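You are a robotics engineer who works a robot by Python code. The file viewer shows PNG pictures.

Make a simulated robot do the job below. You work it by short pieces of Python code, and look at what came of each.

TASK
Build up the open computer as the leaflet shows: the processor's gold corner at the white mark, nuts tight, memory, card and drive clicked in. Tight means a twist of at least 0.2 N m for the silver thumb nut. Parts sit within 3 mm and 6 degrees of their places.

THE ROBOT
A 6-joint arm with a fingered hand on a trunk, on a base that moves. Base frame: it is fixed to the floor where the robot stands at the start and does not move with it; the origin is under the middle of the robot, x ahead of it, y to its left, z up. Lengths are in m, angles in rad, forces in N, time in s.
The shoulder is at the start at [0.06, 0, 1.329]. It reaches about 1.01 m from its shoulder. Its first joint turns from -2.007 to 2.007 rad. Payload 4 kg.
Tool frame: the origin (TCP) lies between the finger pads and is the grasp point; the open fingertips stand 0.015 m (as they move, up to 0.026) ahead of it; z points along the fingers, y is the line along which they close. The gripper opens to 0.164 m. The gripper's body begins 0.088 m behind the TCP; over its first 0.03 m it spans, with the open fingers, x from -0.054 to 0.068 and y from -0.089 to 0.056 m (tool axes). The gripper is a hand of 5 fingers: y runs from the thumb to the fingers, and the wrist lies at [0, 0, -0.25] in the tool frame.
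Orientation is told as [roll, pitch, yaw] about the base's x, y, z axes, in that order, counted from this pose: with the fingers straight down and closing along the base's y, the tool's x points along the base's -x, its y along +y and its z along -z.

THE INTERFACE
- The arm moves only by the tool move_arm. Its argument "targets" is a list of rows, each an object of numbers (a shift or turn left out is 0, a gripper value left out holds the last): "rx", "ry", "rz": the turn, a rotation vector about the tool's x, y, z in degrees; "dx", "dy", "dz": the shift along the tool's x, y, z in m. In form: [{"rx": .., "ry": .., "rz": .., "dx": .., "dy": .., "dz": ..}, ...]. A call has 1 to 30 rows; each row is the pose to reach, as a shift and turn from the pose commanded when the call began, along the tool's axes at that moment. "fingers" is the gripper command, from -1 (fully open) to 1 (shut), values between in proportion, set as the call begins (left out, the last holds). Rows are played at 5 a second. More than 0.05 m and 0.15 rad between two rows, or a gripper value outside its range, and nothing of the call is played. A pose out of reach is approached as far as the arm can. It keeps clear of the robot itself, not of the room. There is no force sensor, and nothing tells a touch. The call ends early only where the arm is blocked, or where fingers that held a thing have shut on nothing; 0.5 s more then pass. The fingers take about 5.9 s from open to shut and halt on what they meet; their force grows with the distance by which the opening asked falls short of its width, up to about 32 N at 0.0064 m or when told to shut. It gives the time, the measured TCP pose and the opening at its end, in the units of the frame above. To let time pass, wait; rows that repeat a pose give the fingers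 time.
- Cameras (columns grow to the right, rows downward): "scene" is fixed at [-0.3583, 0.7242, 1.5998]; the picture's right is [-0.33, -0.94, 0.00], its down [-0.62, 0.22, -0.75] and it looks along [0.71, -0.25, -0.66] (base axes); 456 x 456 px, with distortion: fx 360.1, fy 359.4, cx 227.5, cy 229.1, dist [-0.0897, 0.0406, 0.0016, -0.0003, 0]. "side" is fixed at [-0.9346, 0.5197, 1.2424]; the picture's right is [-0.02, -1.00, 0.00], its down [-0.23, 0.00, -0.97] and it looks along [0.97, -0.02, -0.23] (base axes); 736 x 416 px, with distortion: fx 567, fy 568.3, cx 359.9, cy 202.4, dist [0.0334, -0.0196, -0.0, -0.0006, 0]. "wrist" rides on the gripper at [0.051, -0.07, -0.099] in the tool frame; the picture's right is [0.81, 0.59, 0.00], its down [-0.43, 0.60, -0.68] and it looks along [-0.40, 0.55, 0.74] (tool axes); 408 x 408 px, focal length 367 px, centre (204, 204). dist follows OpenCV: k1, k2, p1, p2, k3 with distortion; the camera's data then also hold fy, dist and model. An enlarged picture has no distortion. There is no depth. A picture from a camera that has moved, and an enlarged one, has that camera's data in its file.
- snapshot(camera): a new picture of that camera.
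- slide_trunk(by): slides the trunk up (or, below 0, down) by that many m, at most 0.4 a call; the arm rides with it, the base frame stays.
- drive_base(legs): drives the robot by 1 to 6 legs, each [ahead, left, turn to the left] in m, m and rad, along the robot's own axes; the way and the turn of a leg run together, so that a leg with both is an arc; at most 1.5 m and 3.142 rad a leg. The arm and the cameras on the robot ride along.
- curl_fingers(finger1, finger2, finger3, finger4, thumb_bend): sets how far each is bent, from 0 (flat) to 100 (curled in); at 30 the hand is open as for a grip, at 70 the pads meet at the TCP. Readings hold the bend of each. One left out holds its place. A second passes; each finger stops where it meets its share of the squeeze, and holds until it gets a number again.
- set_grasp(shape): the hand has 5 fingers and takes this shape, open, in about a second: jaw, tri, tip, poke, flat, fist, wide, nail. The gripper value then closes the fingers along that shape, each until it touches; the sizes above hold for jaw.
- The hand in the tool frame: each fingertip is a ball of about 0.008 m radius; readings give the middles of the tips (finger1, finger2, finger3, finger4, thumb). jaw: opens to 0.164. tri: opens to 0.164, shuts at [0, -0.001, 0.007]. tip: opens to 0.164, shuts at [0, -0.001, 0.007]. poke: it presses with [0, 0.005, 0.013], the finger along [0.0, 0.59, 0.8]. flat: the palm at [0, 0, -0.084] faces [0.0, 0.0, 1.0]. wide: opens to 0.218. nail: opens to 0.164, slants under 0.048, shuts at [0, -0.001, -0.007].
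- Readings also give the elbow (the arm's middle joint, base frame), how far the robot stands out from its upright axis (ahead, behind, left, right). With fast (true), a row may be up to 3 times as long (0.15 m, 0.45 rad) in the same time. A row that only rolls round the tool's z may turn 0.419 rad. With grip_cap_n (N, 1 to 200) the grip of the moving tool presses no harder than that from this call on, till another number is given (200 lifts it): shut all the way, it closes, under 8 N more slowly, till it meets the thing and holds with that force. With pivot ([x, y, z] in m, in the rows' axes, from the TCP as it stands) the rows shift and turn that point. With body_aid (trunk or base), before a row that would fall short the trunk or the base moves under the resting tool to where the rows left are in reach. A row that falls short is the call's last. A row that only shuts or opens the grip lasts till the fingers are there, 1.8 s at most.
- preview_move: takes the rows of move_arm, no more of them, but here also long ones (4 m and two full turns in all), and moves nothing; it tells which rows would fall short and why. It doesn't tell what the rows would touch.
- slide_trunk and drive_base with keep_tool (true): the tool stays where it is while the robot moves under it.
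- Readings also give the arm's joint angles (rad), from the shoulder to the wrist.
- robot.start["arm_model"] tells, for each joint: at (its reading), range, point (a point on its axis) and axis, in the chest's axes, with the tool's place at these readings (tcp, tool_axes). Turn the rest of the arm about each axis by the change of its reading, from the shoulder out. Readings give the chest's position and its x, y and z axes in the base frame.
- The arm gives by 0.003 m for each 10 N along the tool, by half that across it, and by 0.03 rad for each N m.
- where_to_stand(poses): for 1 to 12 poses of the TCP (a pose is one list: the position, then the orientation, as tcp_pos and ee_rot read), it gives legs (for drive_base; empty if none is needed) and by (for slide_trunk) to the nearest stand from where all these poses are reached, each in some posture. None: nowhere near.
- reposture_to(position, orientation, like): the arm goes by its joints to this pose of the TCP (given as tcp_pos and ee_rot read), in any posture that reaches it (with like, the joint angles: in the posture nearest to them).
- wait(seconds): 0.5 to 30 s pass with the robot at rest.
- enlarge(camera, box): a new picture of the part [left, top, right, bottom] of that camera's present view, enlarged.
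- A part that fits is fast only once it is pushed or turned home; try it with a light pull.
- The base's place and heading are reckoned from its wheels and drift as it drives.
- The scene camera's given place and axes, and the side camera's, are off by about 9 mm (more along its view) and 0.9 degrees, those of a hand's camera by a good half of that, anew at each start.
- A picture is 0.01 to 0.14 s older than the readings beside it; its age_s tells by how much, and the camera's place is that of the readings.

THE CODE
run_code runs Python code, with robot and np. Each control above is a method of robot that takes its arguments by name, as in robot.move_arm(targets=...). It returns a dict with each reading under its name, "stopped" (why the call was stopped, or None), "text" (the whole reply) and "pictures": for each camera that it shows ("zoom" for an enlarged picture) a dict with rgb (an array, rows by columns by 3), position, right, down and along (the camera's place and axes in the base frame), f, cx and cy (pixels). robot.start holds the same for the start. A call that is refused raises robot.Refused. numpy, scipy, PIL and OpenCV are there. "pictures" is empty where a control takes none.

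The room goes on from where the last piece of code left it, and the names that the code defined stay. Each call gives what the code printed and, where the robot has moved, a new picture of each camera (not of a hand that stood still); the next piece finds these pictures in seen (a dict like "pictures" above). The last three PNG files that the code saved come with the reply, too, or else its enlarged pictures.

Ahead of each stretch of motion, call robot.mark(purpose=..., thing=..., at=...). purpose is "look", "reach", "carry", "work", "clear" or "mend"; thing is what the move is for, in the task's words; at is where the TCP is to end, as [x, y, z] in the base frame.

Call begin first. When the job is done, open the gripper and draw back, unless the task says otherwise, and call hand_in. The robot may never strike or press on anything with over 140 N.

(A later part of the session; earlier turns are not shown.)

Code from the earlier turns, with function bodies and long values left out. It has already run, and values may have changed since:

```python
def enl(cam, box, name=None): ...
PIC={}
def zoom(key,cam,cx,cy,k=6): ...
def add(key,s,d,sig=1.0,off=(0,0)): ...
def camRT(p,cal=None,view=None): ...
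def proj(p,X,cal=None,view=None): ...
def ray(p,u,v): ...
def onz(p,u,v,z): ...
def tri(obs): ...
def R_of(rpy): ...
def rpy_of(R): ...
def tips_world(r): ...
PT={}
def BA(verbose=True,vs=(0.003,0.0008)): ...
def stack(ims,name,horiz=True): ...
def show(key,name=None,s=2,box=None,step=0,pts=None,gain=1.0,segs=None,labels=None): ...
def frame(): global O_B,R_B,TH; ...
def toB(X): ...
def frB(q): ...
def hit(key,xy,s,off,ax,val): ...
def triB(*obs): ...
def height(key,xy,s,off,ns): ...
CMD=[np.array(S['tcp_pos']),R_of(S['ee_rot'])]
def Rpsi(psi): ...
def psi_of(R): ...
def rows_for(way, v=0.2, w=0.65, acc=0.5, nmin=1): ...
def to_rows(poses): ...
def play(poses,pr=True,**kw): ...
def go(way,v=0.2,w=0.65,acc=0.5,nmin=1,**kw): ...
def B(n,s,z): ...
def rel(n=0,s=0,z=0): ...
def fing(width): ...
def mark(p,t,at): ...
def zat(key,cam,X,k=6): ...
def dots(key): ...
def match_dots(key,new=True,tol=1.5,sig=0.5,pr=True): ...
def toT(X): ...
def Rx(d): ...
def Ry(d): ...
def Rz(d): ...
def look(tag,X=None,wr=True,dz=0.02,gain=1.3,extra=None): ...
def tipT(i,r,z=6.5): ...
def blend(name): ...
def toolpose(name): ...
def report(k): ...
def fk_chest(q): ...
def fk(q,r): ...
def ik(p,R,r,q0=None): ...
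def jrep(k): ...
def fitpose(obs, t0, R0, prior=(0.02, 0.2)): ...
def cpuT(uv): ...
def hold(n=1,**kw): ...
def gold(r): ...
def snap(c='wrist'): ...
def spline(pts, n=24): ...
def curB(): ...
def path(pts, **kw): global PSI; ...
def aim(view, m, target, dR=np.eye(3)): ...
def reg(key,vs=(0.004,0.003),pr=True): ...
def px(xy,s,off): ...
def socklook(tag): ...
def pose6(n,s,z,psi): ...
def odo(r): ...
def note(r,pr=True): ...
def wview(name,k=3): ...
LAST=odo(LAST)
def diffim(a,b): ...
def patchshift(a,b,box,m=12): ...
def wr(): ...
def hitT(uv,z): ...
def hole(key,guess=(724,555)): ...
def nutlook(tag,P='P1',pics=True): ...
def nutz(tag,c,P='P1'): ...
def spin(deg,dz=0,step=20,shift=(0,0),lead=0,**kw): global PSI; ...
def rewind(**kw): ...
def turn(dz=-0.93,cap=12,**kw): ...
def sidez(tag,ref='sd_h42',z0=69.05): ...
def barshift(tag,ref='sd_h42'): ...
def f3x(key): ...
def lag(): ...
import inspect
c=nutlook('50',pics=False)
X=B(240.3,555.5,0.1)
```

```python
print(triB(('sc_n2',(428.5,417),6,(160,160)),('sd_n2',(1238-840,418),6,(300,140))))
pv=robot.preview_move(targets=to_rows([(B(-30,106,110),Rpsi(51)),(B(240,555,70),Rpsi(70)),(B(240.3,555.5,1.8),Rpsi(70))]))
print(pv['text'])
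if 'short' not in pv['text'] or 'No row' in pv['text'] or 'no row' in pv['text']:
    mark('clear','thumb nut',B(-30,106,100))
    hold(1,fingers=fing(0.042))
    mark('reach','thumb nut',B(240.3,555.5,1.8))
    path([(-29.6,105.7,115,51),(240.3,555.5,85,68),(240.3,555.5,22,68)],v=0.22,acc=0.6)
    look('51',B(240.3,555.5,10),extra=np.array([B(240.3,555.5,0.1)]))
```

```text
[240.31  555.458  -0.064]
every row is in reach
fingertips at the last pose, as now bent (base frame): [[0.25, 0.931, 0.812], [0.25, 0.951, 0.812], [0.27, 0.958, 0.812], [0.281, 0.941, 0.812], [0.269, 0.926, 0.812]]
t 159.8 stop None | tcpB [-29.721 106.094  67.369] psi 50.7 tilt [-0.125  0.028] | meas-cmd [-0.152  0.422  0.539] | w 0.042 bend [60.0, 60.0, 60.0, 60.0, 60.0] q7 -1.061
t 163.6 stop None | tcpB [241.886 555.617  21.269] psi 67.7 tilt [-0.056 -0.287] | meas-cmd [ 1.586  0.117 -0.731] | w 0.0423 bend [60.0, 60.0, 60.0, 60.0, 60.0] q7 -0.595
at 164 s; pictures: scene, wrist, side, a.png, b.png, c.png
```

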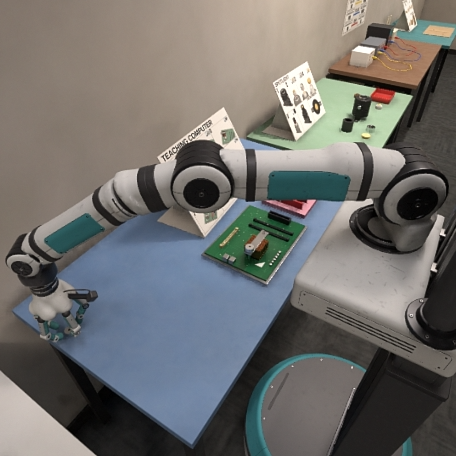

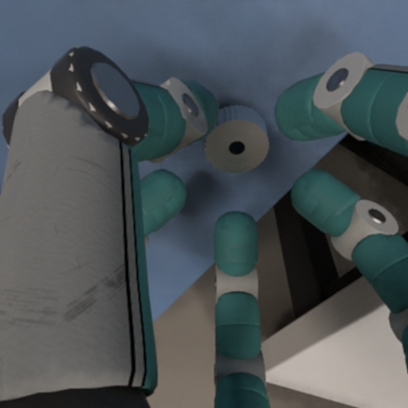

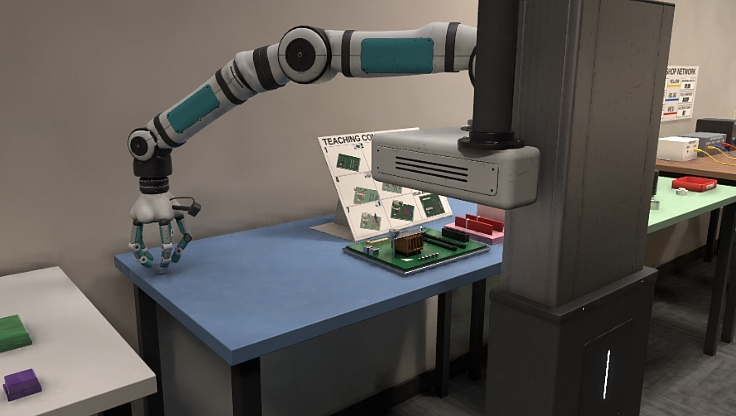

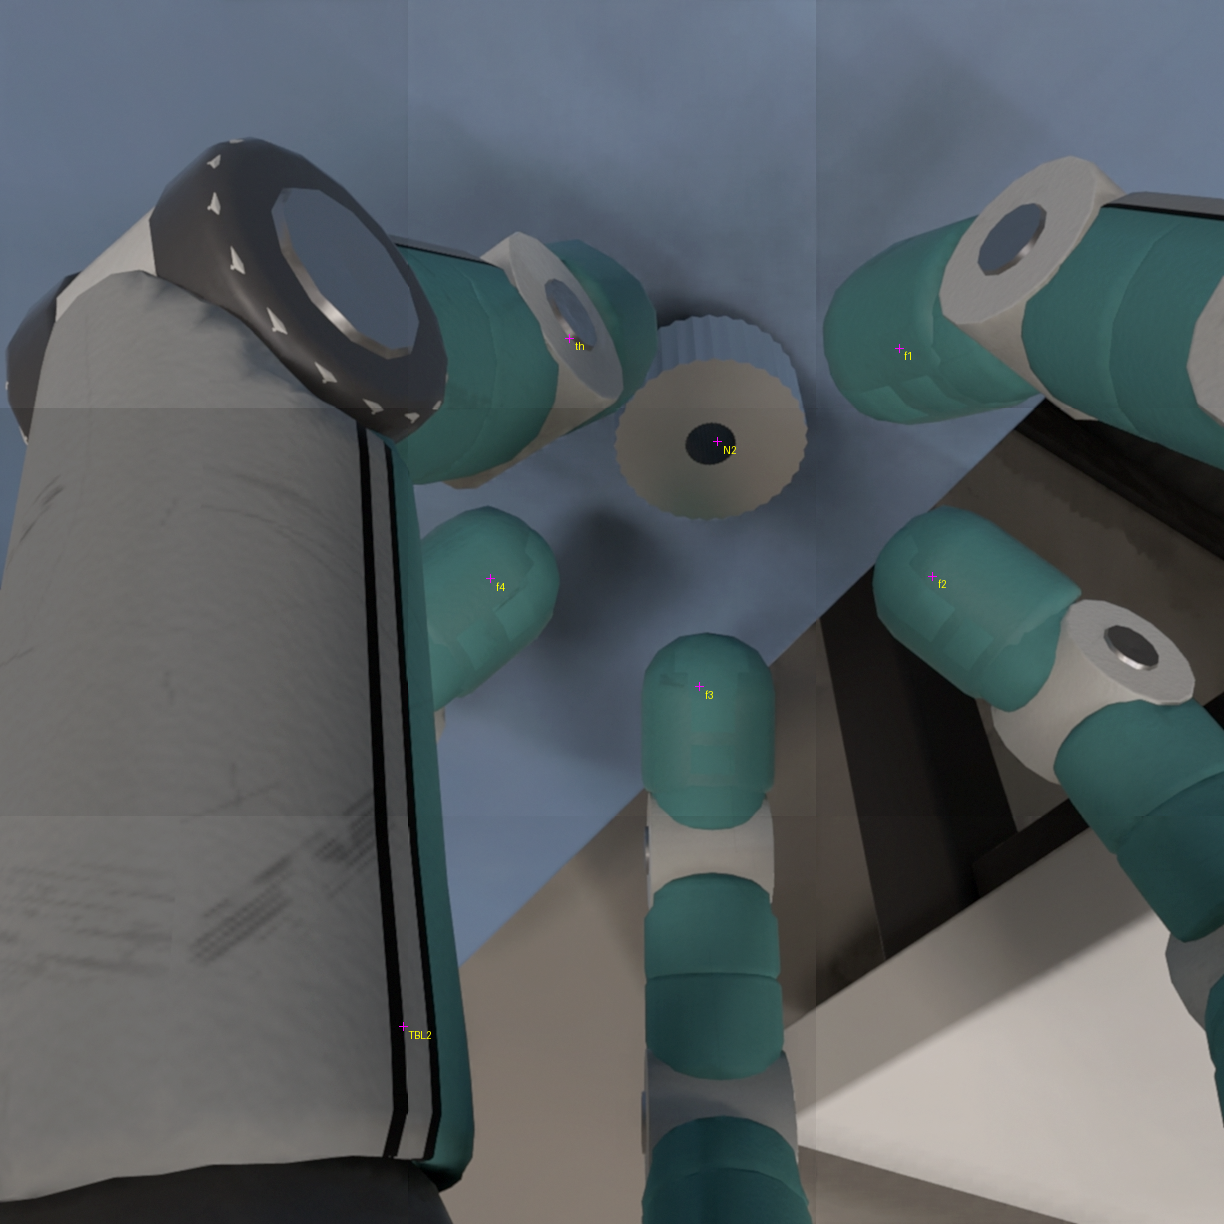

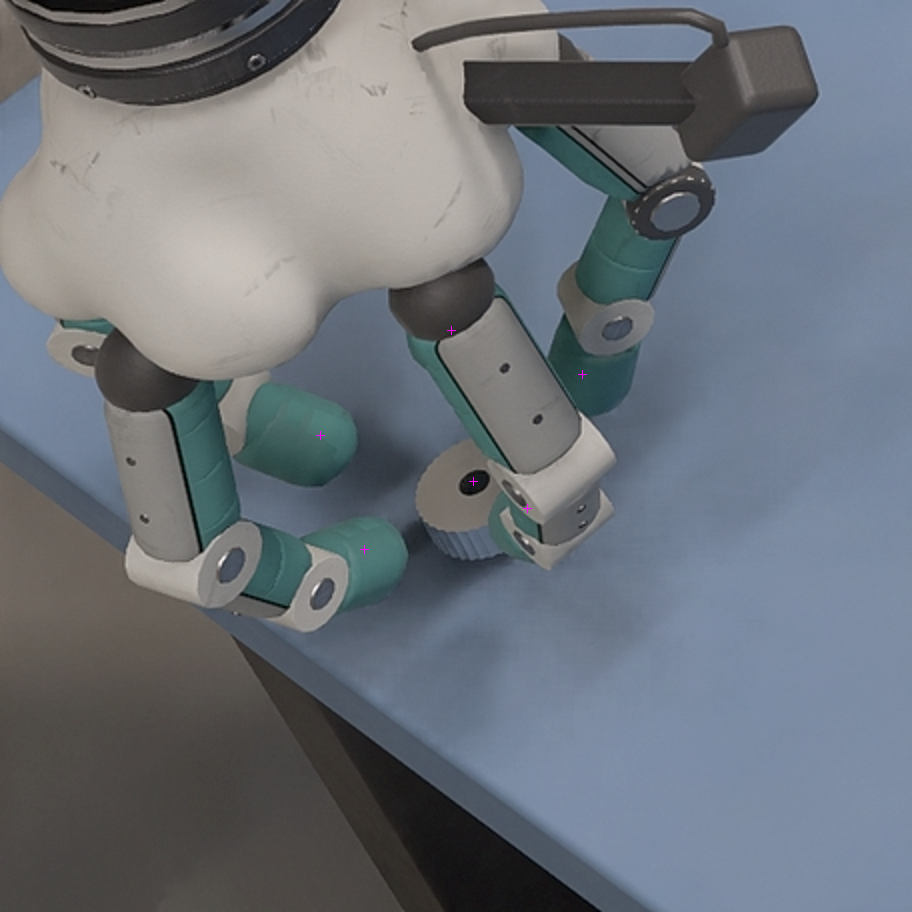

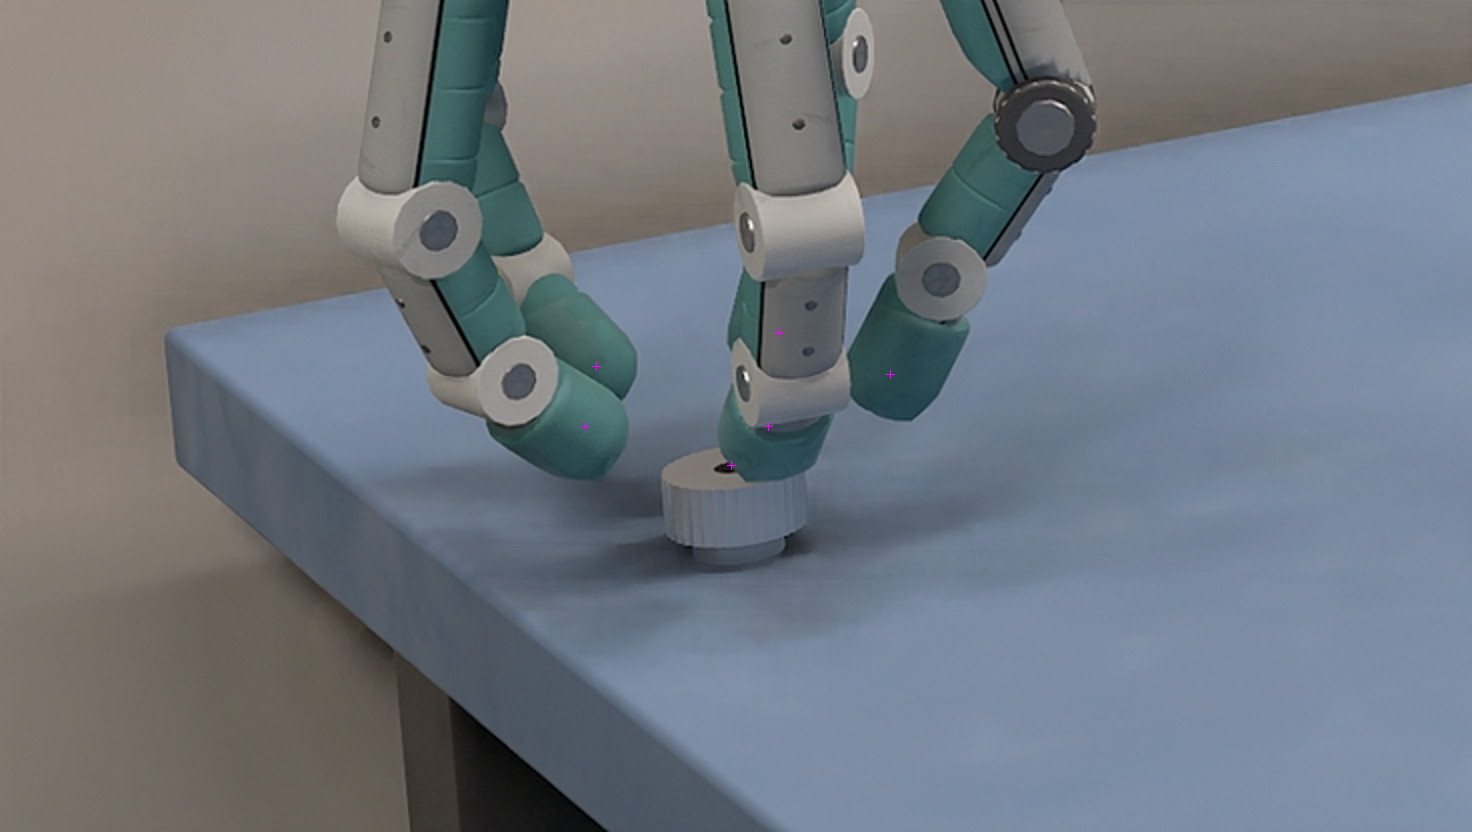

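```python
for z in (20.5,21.5,22.5):
    p=hitT((710.5,443.5),z); wd=np.linalg.norm(hitT((615,444),z)-hitT((807,434),z)); print(z,p,wd,R_B.T@CMD[1]@p)
p=hitT((710.5,443.5),21.3); d=R_B.T@CMD[1]@p
go([(rel(d[0],d[1],-19.6),None)],v=0.06,acc=0.3,fingers=fing(0.034))
hold(1,fingers=1,grip_cap_n=10)
wview('w52'); c,s=hole('w52'); print(c,s,hitT(c,1.0),hitT(c,2.0))
zat('sd_h52','side',B(240.3,555.5,0)); zat('sc_h52','scene',B(240.3,555.5,0))
show('w52','a.png',0.8,gain=1.3,pts=[c])
stack([show('sd_h52',None,6,[300,140,440,280],gain=1.5),show('sc_h52',None,6,[160,160,300,300],gain=1.5)],'b.png')
```

```text
20.5 [ 0.312 -1.766 20.5  ] 24.464959259622002 [ -0.951  -1.52  -20.5  ]
21.5 [-0.002 -1.16  21.5  ] 24.67142034460573 [ -0.433  -1.077 -21.5  ]
22.5 [-0.316 -0.555 22.5  ] 24.877881429589454 [  0.085  -0.633 -22.5  ]
t 164.6 stop None | tcpB [242.197 554.726   2.869] psi 67.7 tilt [-0.056 -0.287] | meas-cmd [2.434 0.391 0.469] | w 0.0341 bend [63.0, 63.0, 63.0, 63.0, 62.0] q7 -0.599
t 166.1 stop None | tcpB [241.901 554.836   3.069] psi 67.7 tilt [-0.012 -0.181] | meas-cmd [2.137 0.501 0.669] | w 0.0175 bend [66.0, 65.0, 65.0, 65.0, 65.0] q7 -0.599
[722.586 546.323] 0.25 [-0.056 -0.753  1.   ] [-0.435 -0.018  2.   ]
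at 166 s; pictures: scene, wrist, side, a.png, b.png
```

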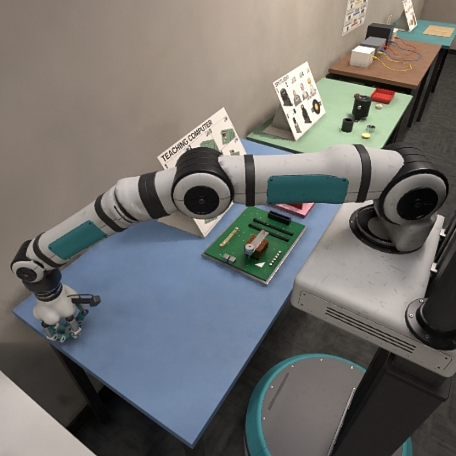

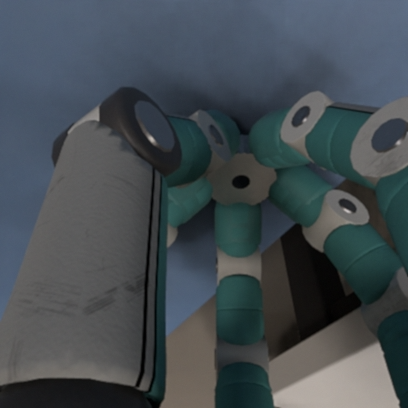

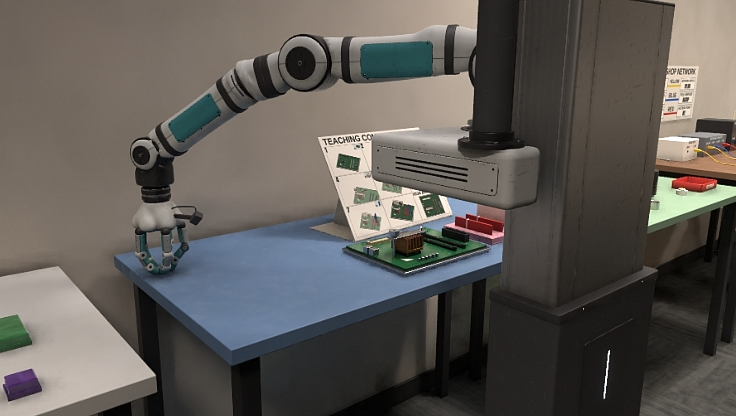

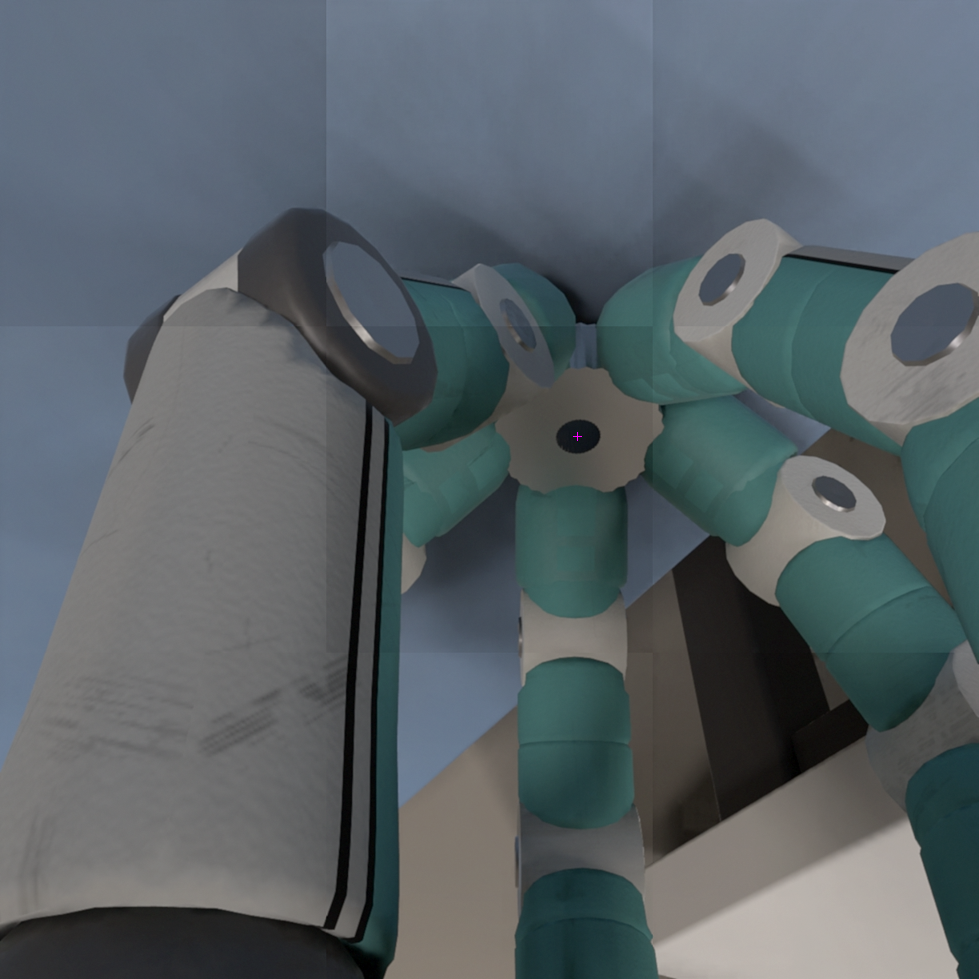

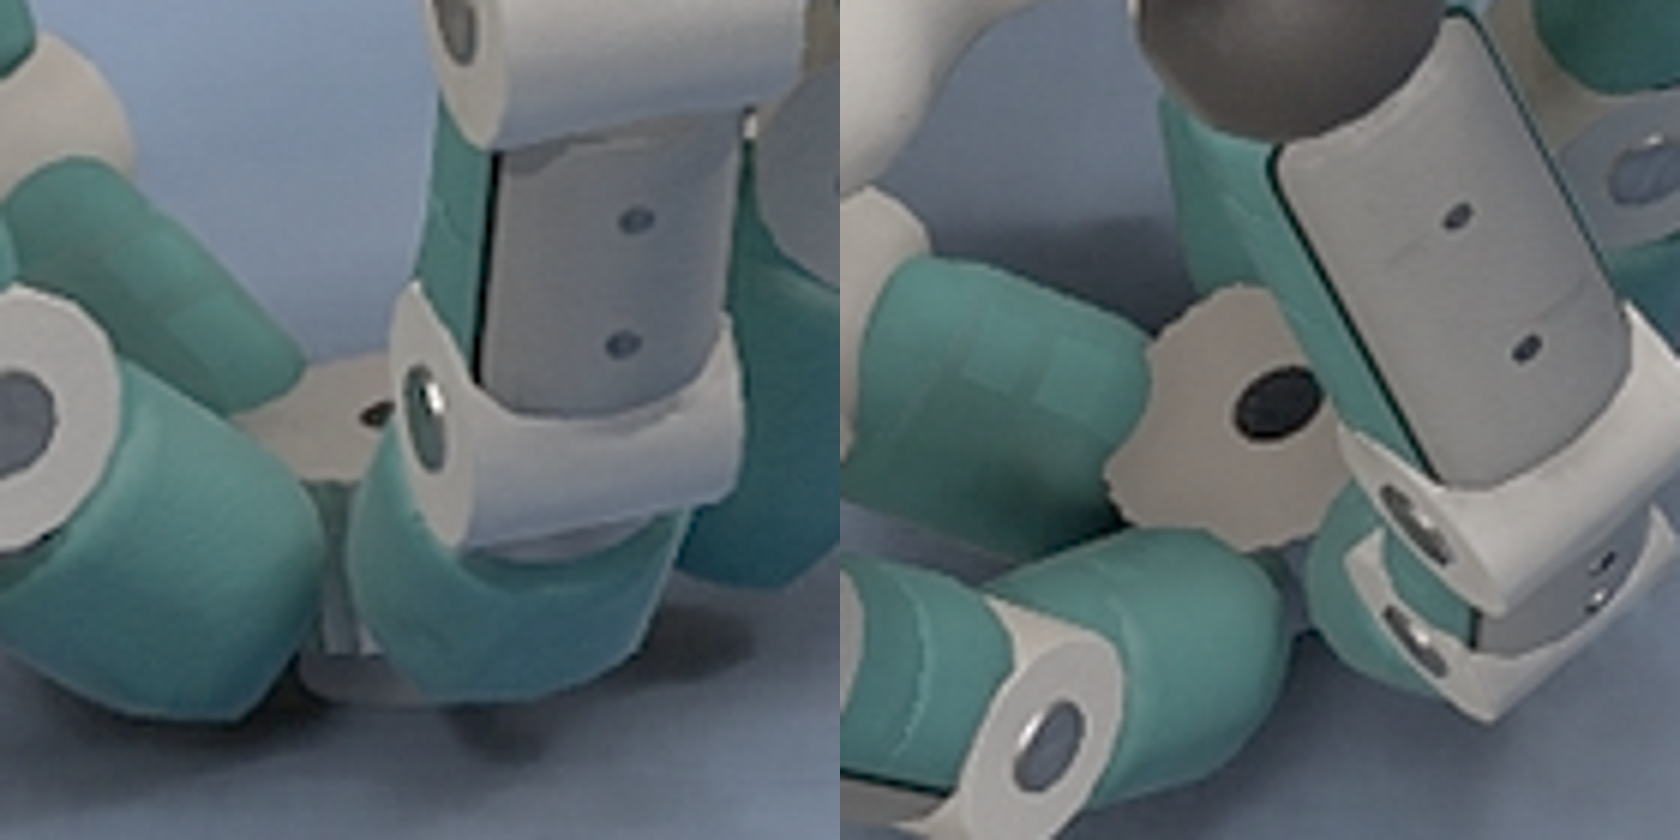

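```python
mark('carry','thumb nut',B(-29.8,18.0,71))
c0=curB()
path([(c0[0],c0[1],75,c0[3]),(-29.8,18.0,125,140),(-29.8,18.0,83.5,140)],v=0.2,acc=0.7)
c=nutlook('53',P='P2')
```

```text
t 170.7 stop None | tcpB [-30.664  17.498  84.969] psi 140.0 tilt [-0.065  0.279] | meas-cmd [-0.864 -0.502  1.469] | w 0.0175 bend [66.0, 65.0, 65.0, 65.0, 65.0] q7 -2.868
w53 5 pts rms 0.11 []
w53 true [-31.743  17.767  83.617] psi 140.07 tilt [-0.08   0.236] | true-cmd [-1.943 -0.233  0.117] rot [0.236 0.08  0.068] | true-read [-1.08   0.269 -1.352]
hole [722.888 546.705] score 0.25 tool at z=1: [-0.058 -0.684  1.   ]
at 171 s; pictures: scene, wrist, side, a.png, b.png
```

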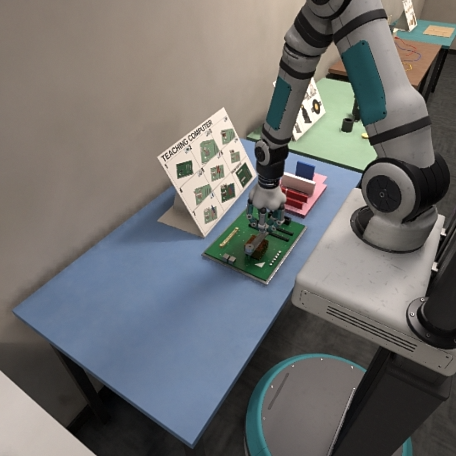

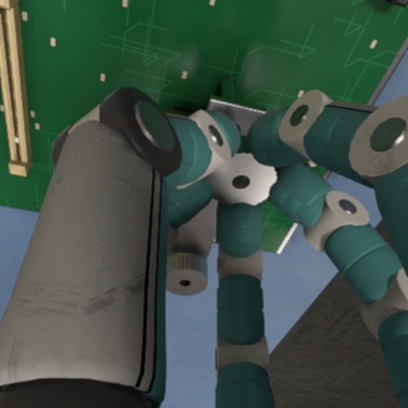

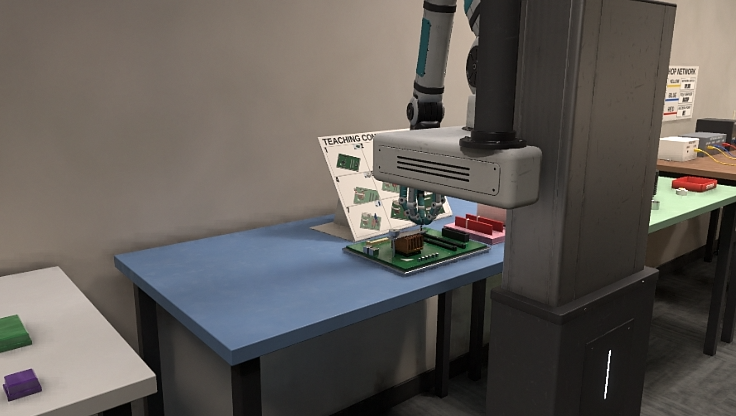

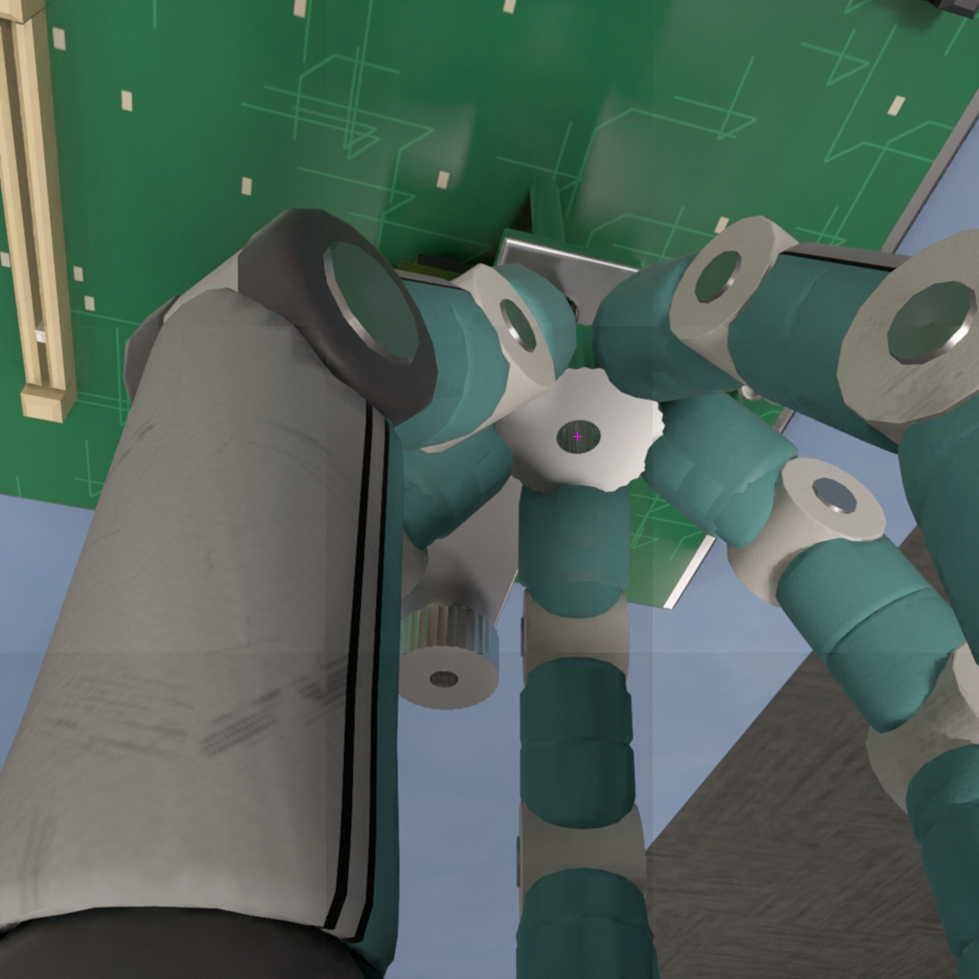

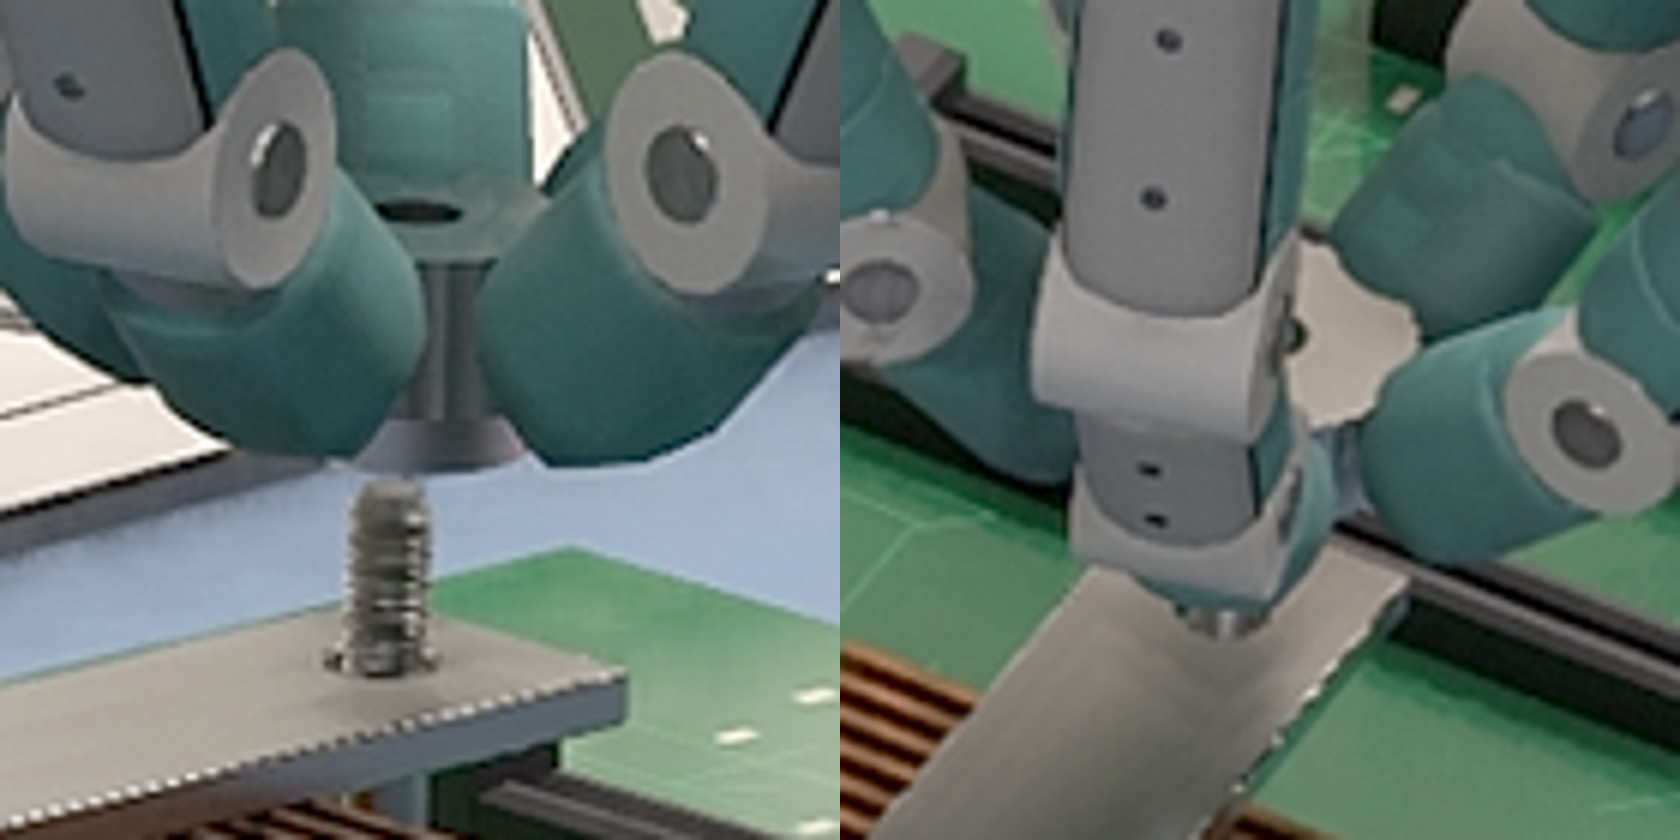

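```python
X=triB(('w53',c,1,(0,0)),('sd_h53',(417,210.5),6,(300,150))); print(X, toB(PT['P2'])*1000)
print((proj('sd_h53',np.array([PT['P2'],B(*X),B(X[0],X[1],X[2]-16)]))-[300,150])*6)
print((proj('sc_h53',np.array([PT['P2'],B(*X)]))-[160,160])*6+[840,0])
print(height('w53',(443/.8,679/.8),1,(0,0),toB(PT['P1'])*1000))
```

```text
[-31.728  18.493  81.082] [-29.786  18.003  60.962]
[[391.805 492.022]
 [415.903 210.173]
 [408.986 440.178]]
[[1236.032  500.086]
 [1269.051  331.41 ]]
[-29.389 106.211  64.604]
at 171 s; pictures: none, as the robot has not moved
```

```python
go([(rel(1.95,-0.45,-2.6),None)],v=0.03,acc=0.2,nmin=2)
c=nutlook('54',P='P2'); 
t,R=toolpose('w54')[:2] if False else (None,None)
print(hit('w54',c,1,(0,0),2,78.5))
print((proj('sd_h54',np.array([PT['P2'],B(-29.79,18,78.5),B(-29.79,18,62.5)]))-[300,150])*6)
```

```text
t 171.9 stop None | tcpB [-28.163  18.698  81.569] psi 139.9 tilt [-0.051  0.118] | meas-cmd [-0.313  1.148  0.669] | w 0.0179 bend [66.0, 65.0, 65.0, 65.0, 65.0] q7 -2.862
w54 5 pts rms 0.11 []
w54 true [-29.435  17.812  81.544] psi 140.02 tilt [-0.041  0.143] | true-cmd [-1.585  0.262  0.644] rot [0.143 0.041 0.016] | true-read [-1.272 -0.886 -0.025]
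hole [722.662 546.779] score 0.25 tool at z=1: [-0.085 -0.69   1.   ]
[-29.508  19.004  78.5  ]
[[391.805 492.022]
 [399.401 240.49 ]
 [392.54  470.022]]
at 172 s; pictures: scene, wrist, side, a.png, b.png
```

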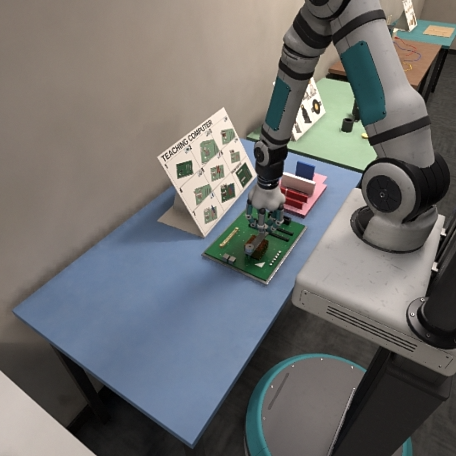

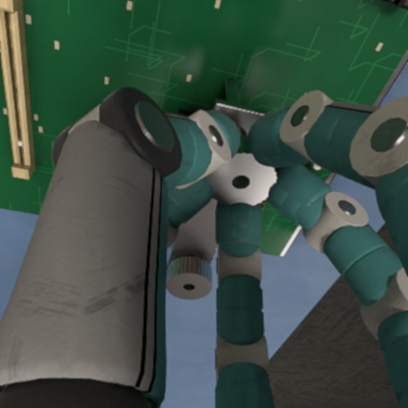

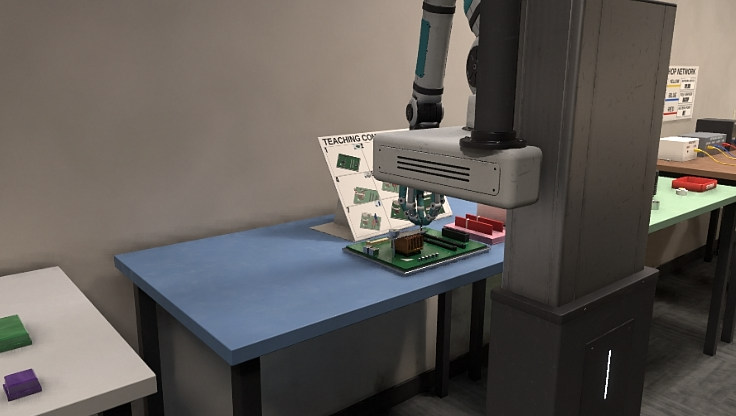

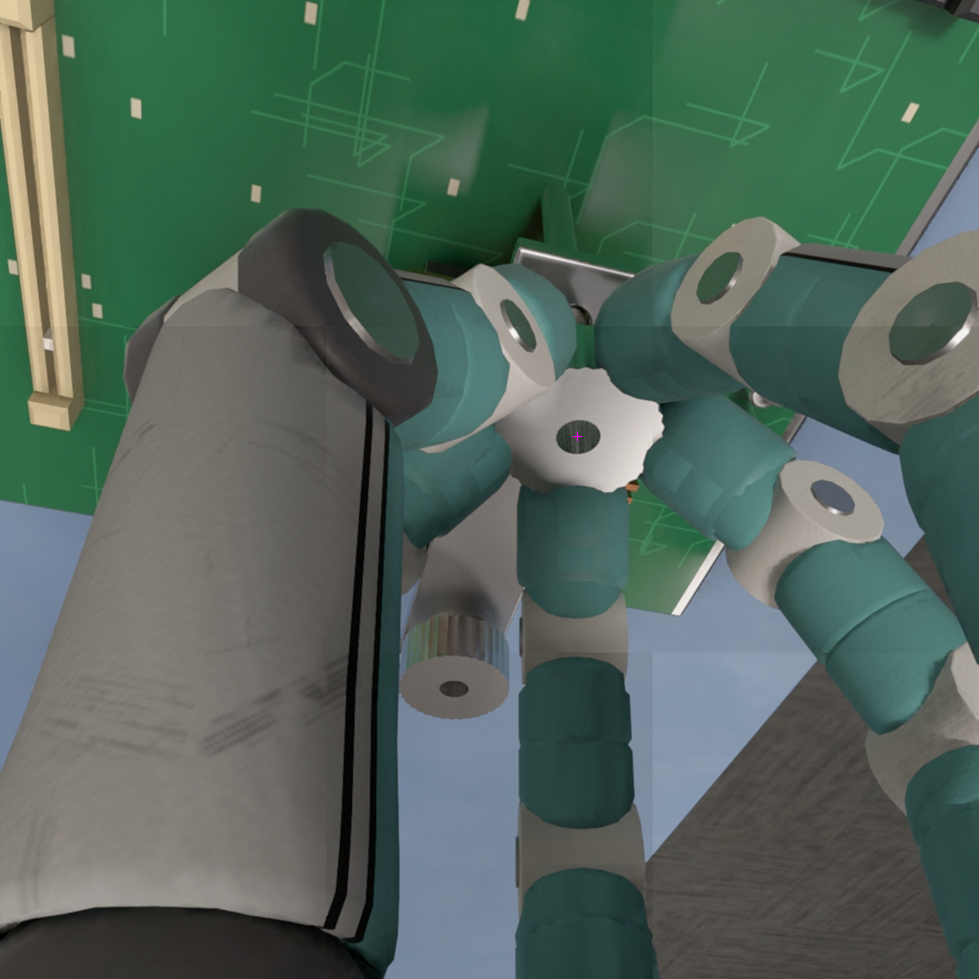

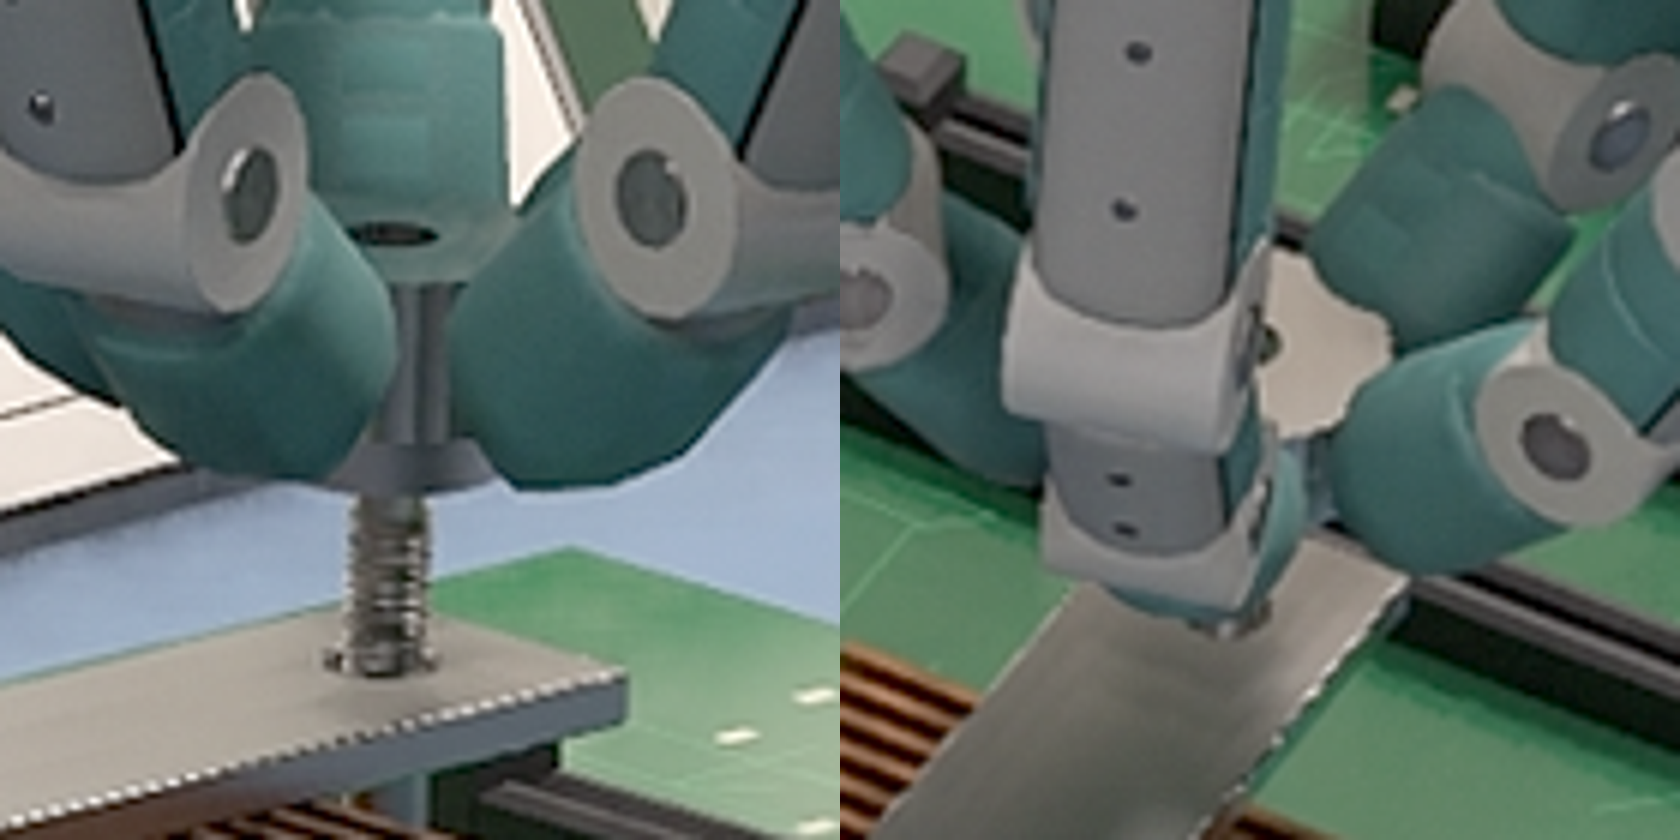

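```python
X=triB(('w54',c,1,(0,0)),('sd_h54',(391.5,233.5),6,(300,150))); print(X)
dn,ds=-29.79-X[0],18.0-X[1]
go([(rel(dn,ds,-1.0),None),(rel(dn,ds,-10.4),None)],v=0.011,acc=0.3)
c=nutlook('55',P='P2'); print(nutz('55',c,'P2'))
```

```text
[-29.407  18.522  79.021]
t 173.5 stop None | tcpB [-29.368  17.356  70.569] psi 140.0 tilt [0.023 0.205] | meas-cmd [-1.134  0.328  0.069] | w 0.018 bend [66.0, 65.0, 65.0, 65.0, 65.0] q7 -2.866
w55 7 pts rms 0.36 []
w55 true [-29.748  17.088  71.419] psi 140.06 tilt [-0.056  0.225] | true-cmd [-1.515  0.06   0.919] rot [0.225 0.056 0.058] | true-read [-0.381 -0.268  0.851]
hole [722.188 547.408] score 0.25 tool at z=1: [-0.179 -0.642  1.   ]
[-29.659  18.056  68.811]
at 174 s; pictures: scene, wrist, side, a.png, b.png
```

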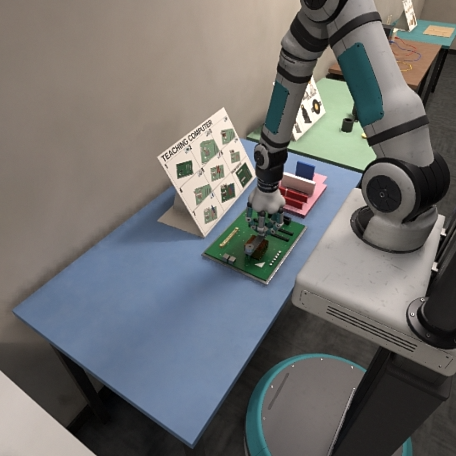

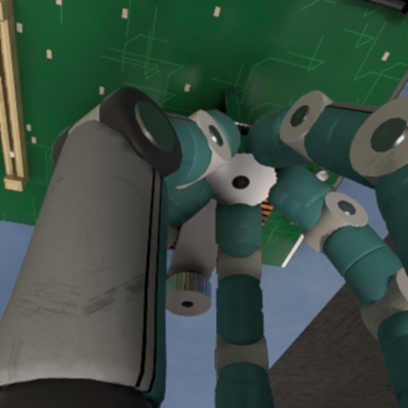

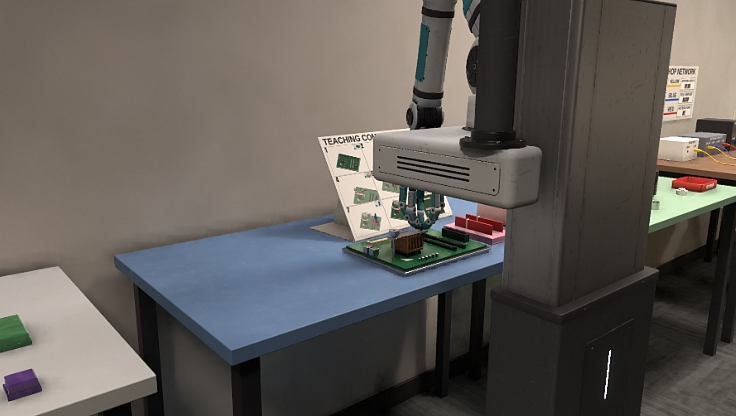

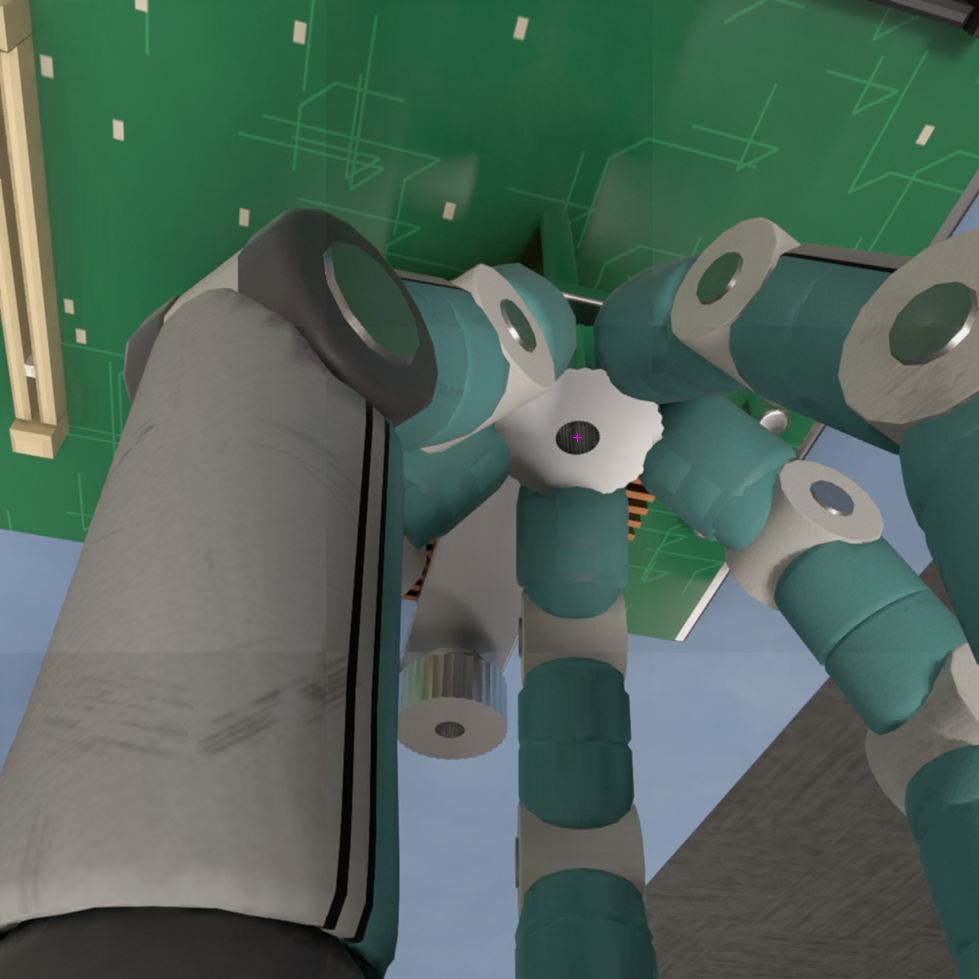

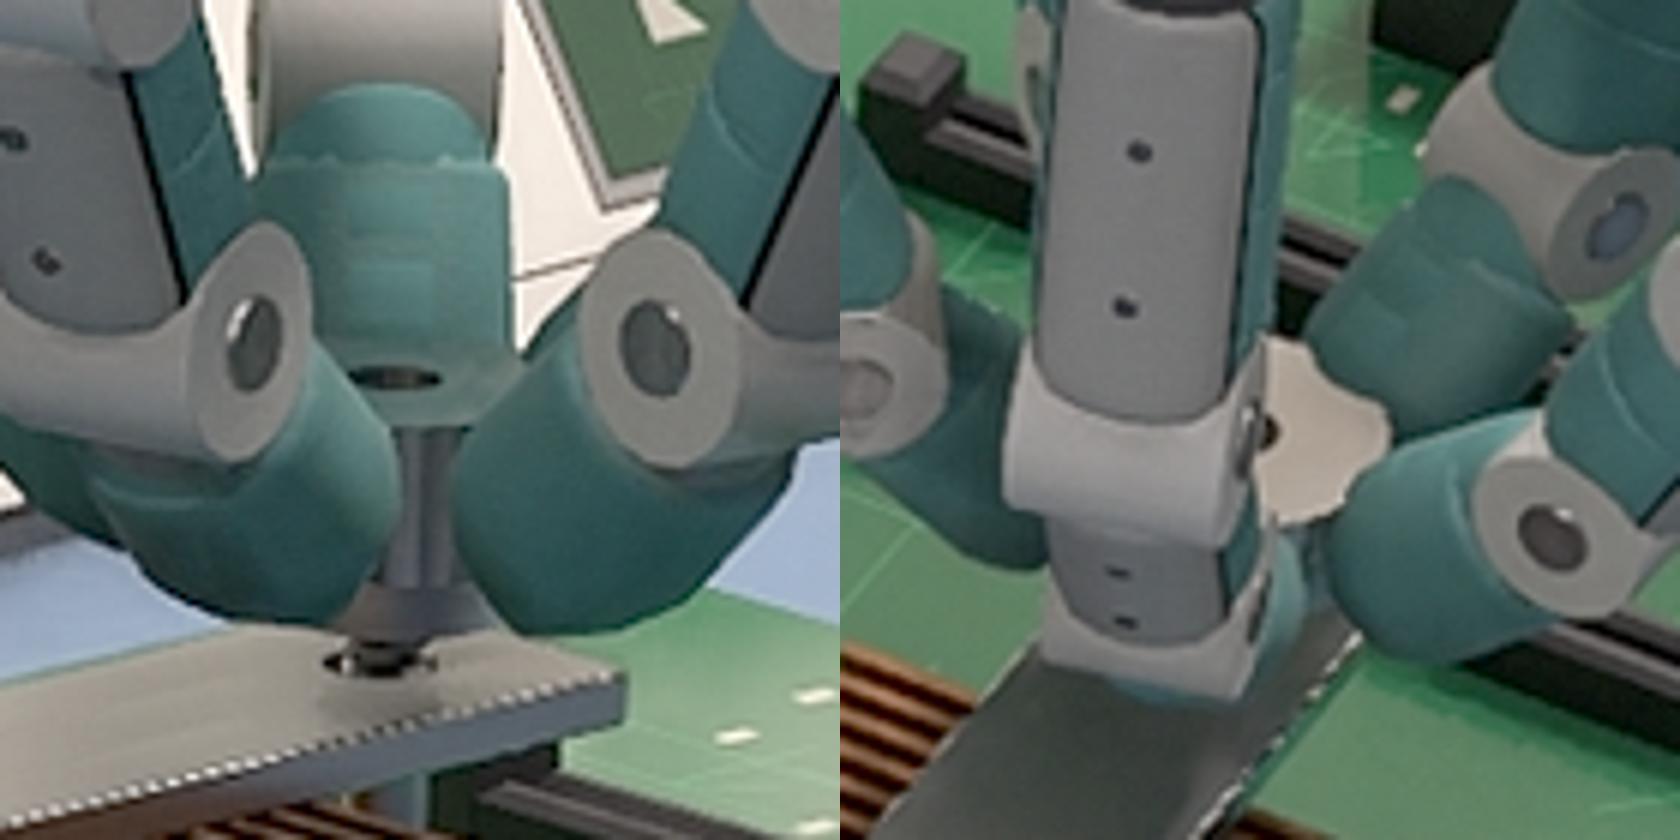

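```python
mark('work','thumb nut',B(-29.8,18,67))
spin(332,dz=-1.3,step=20,shift=(0,0.7),fingers=1,grip_cap_n=12)
print('lag',lag())
c=nutlook('56',P='P2'); print(nutz('56',c,'P2'),f3x('w56'))
```

```text
t 177.5 stop None | tcpB [-27.713  16.542  70.769] psi 167.9 tilt [-0.068 -0.044] | meas-cmd [ 0.52  -1.186  1.569] | w 0.0177 bend [66.0, 65.0, 65.0, 65.0, 66.0] q7 2.955
lag 0.07993763882916956
w56 5 pts rms 0.36 []
w56 true [-29.29   17.481  70.223] psi 168.22 tilt [-0.087 -0.04 ] | true-cmd [-1.057 -0.248  1.023] rot [-0.04   0.087  0.219] | true-read [-1.577  0.939 -0.546]
hole [724.928 546.901] score 0.22 tool at z=1: [ 0.119 -0.522  1.   ]
[-29.765  18.029  67.737] 717.0
at 177 s; pictures: scene, wrist, side, a.png, b.png
```

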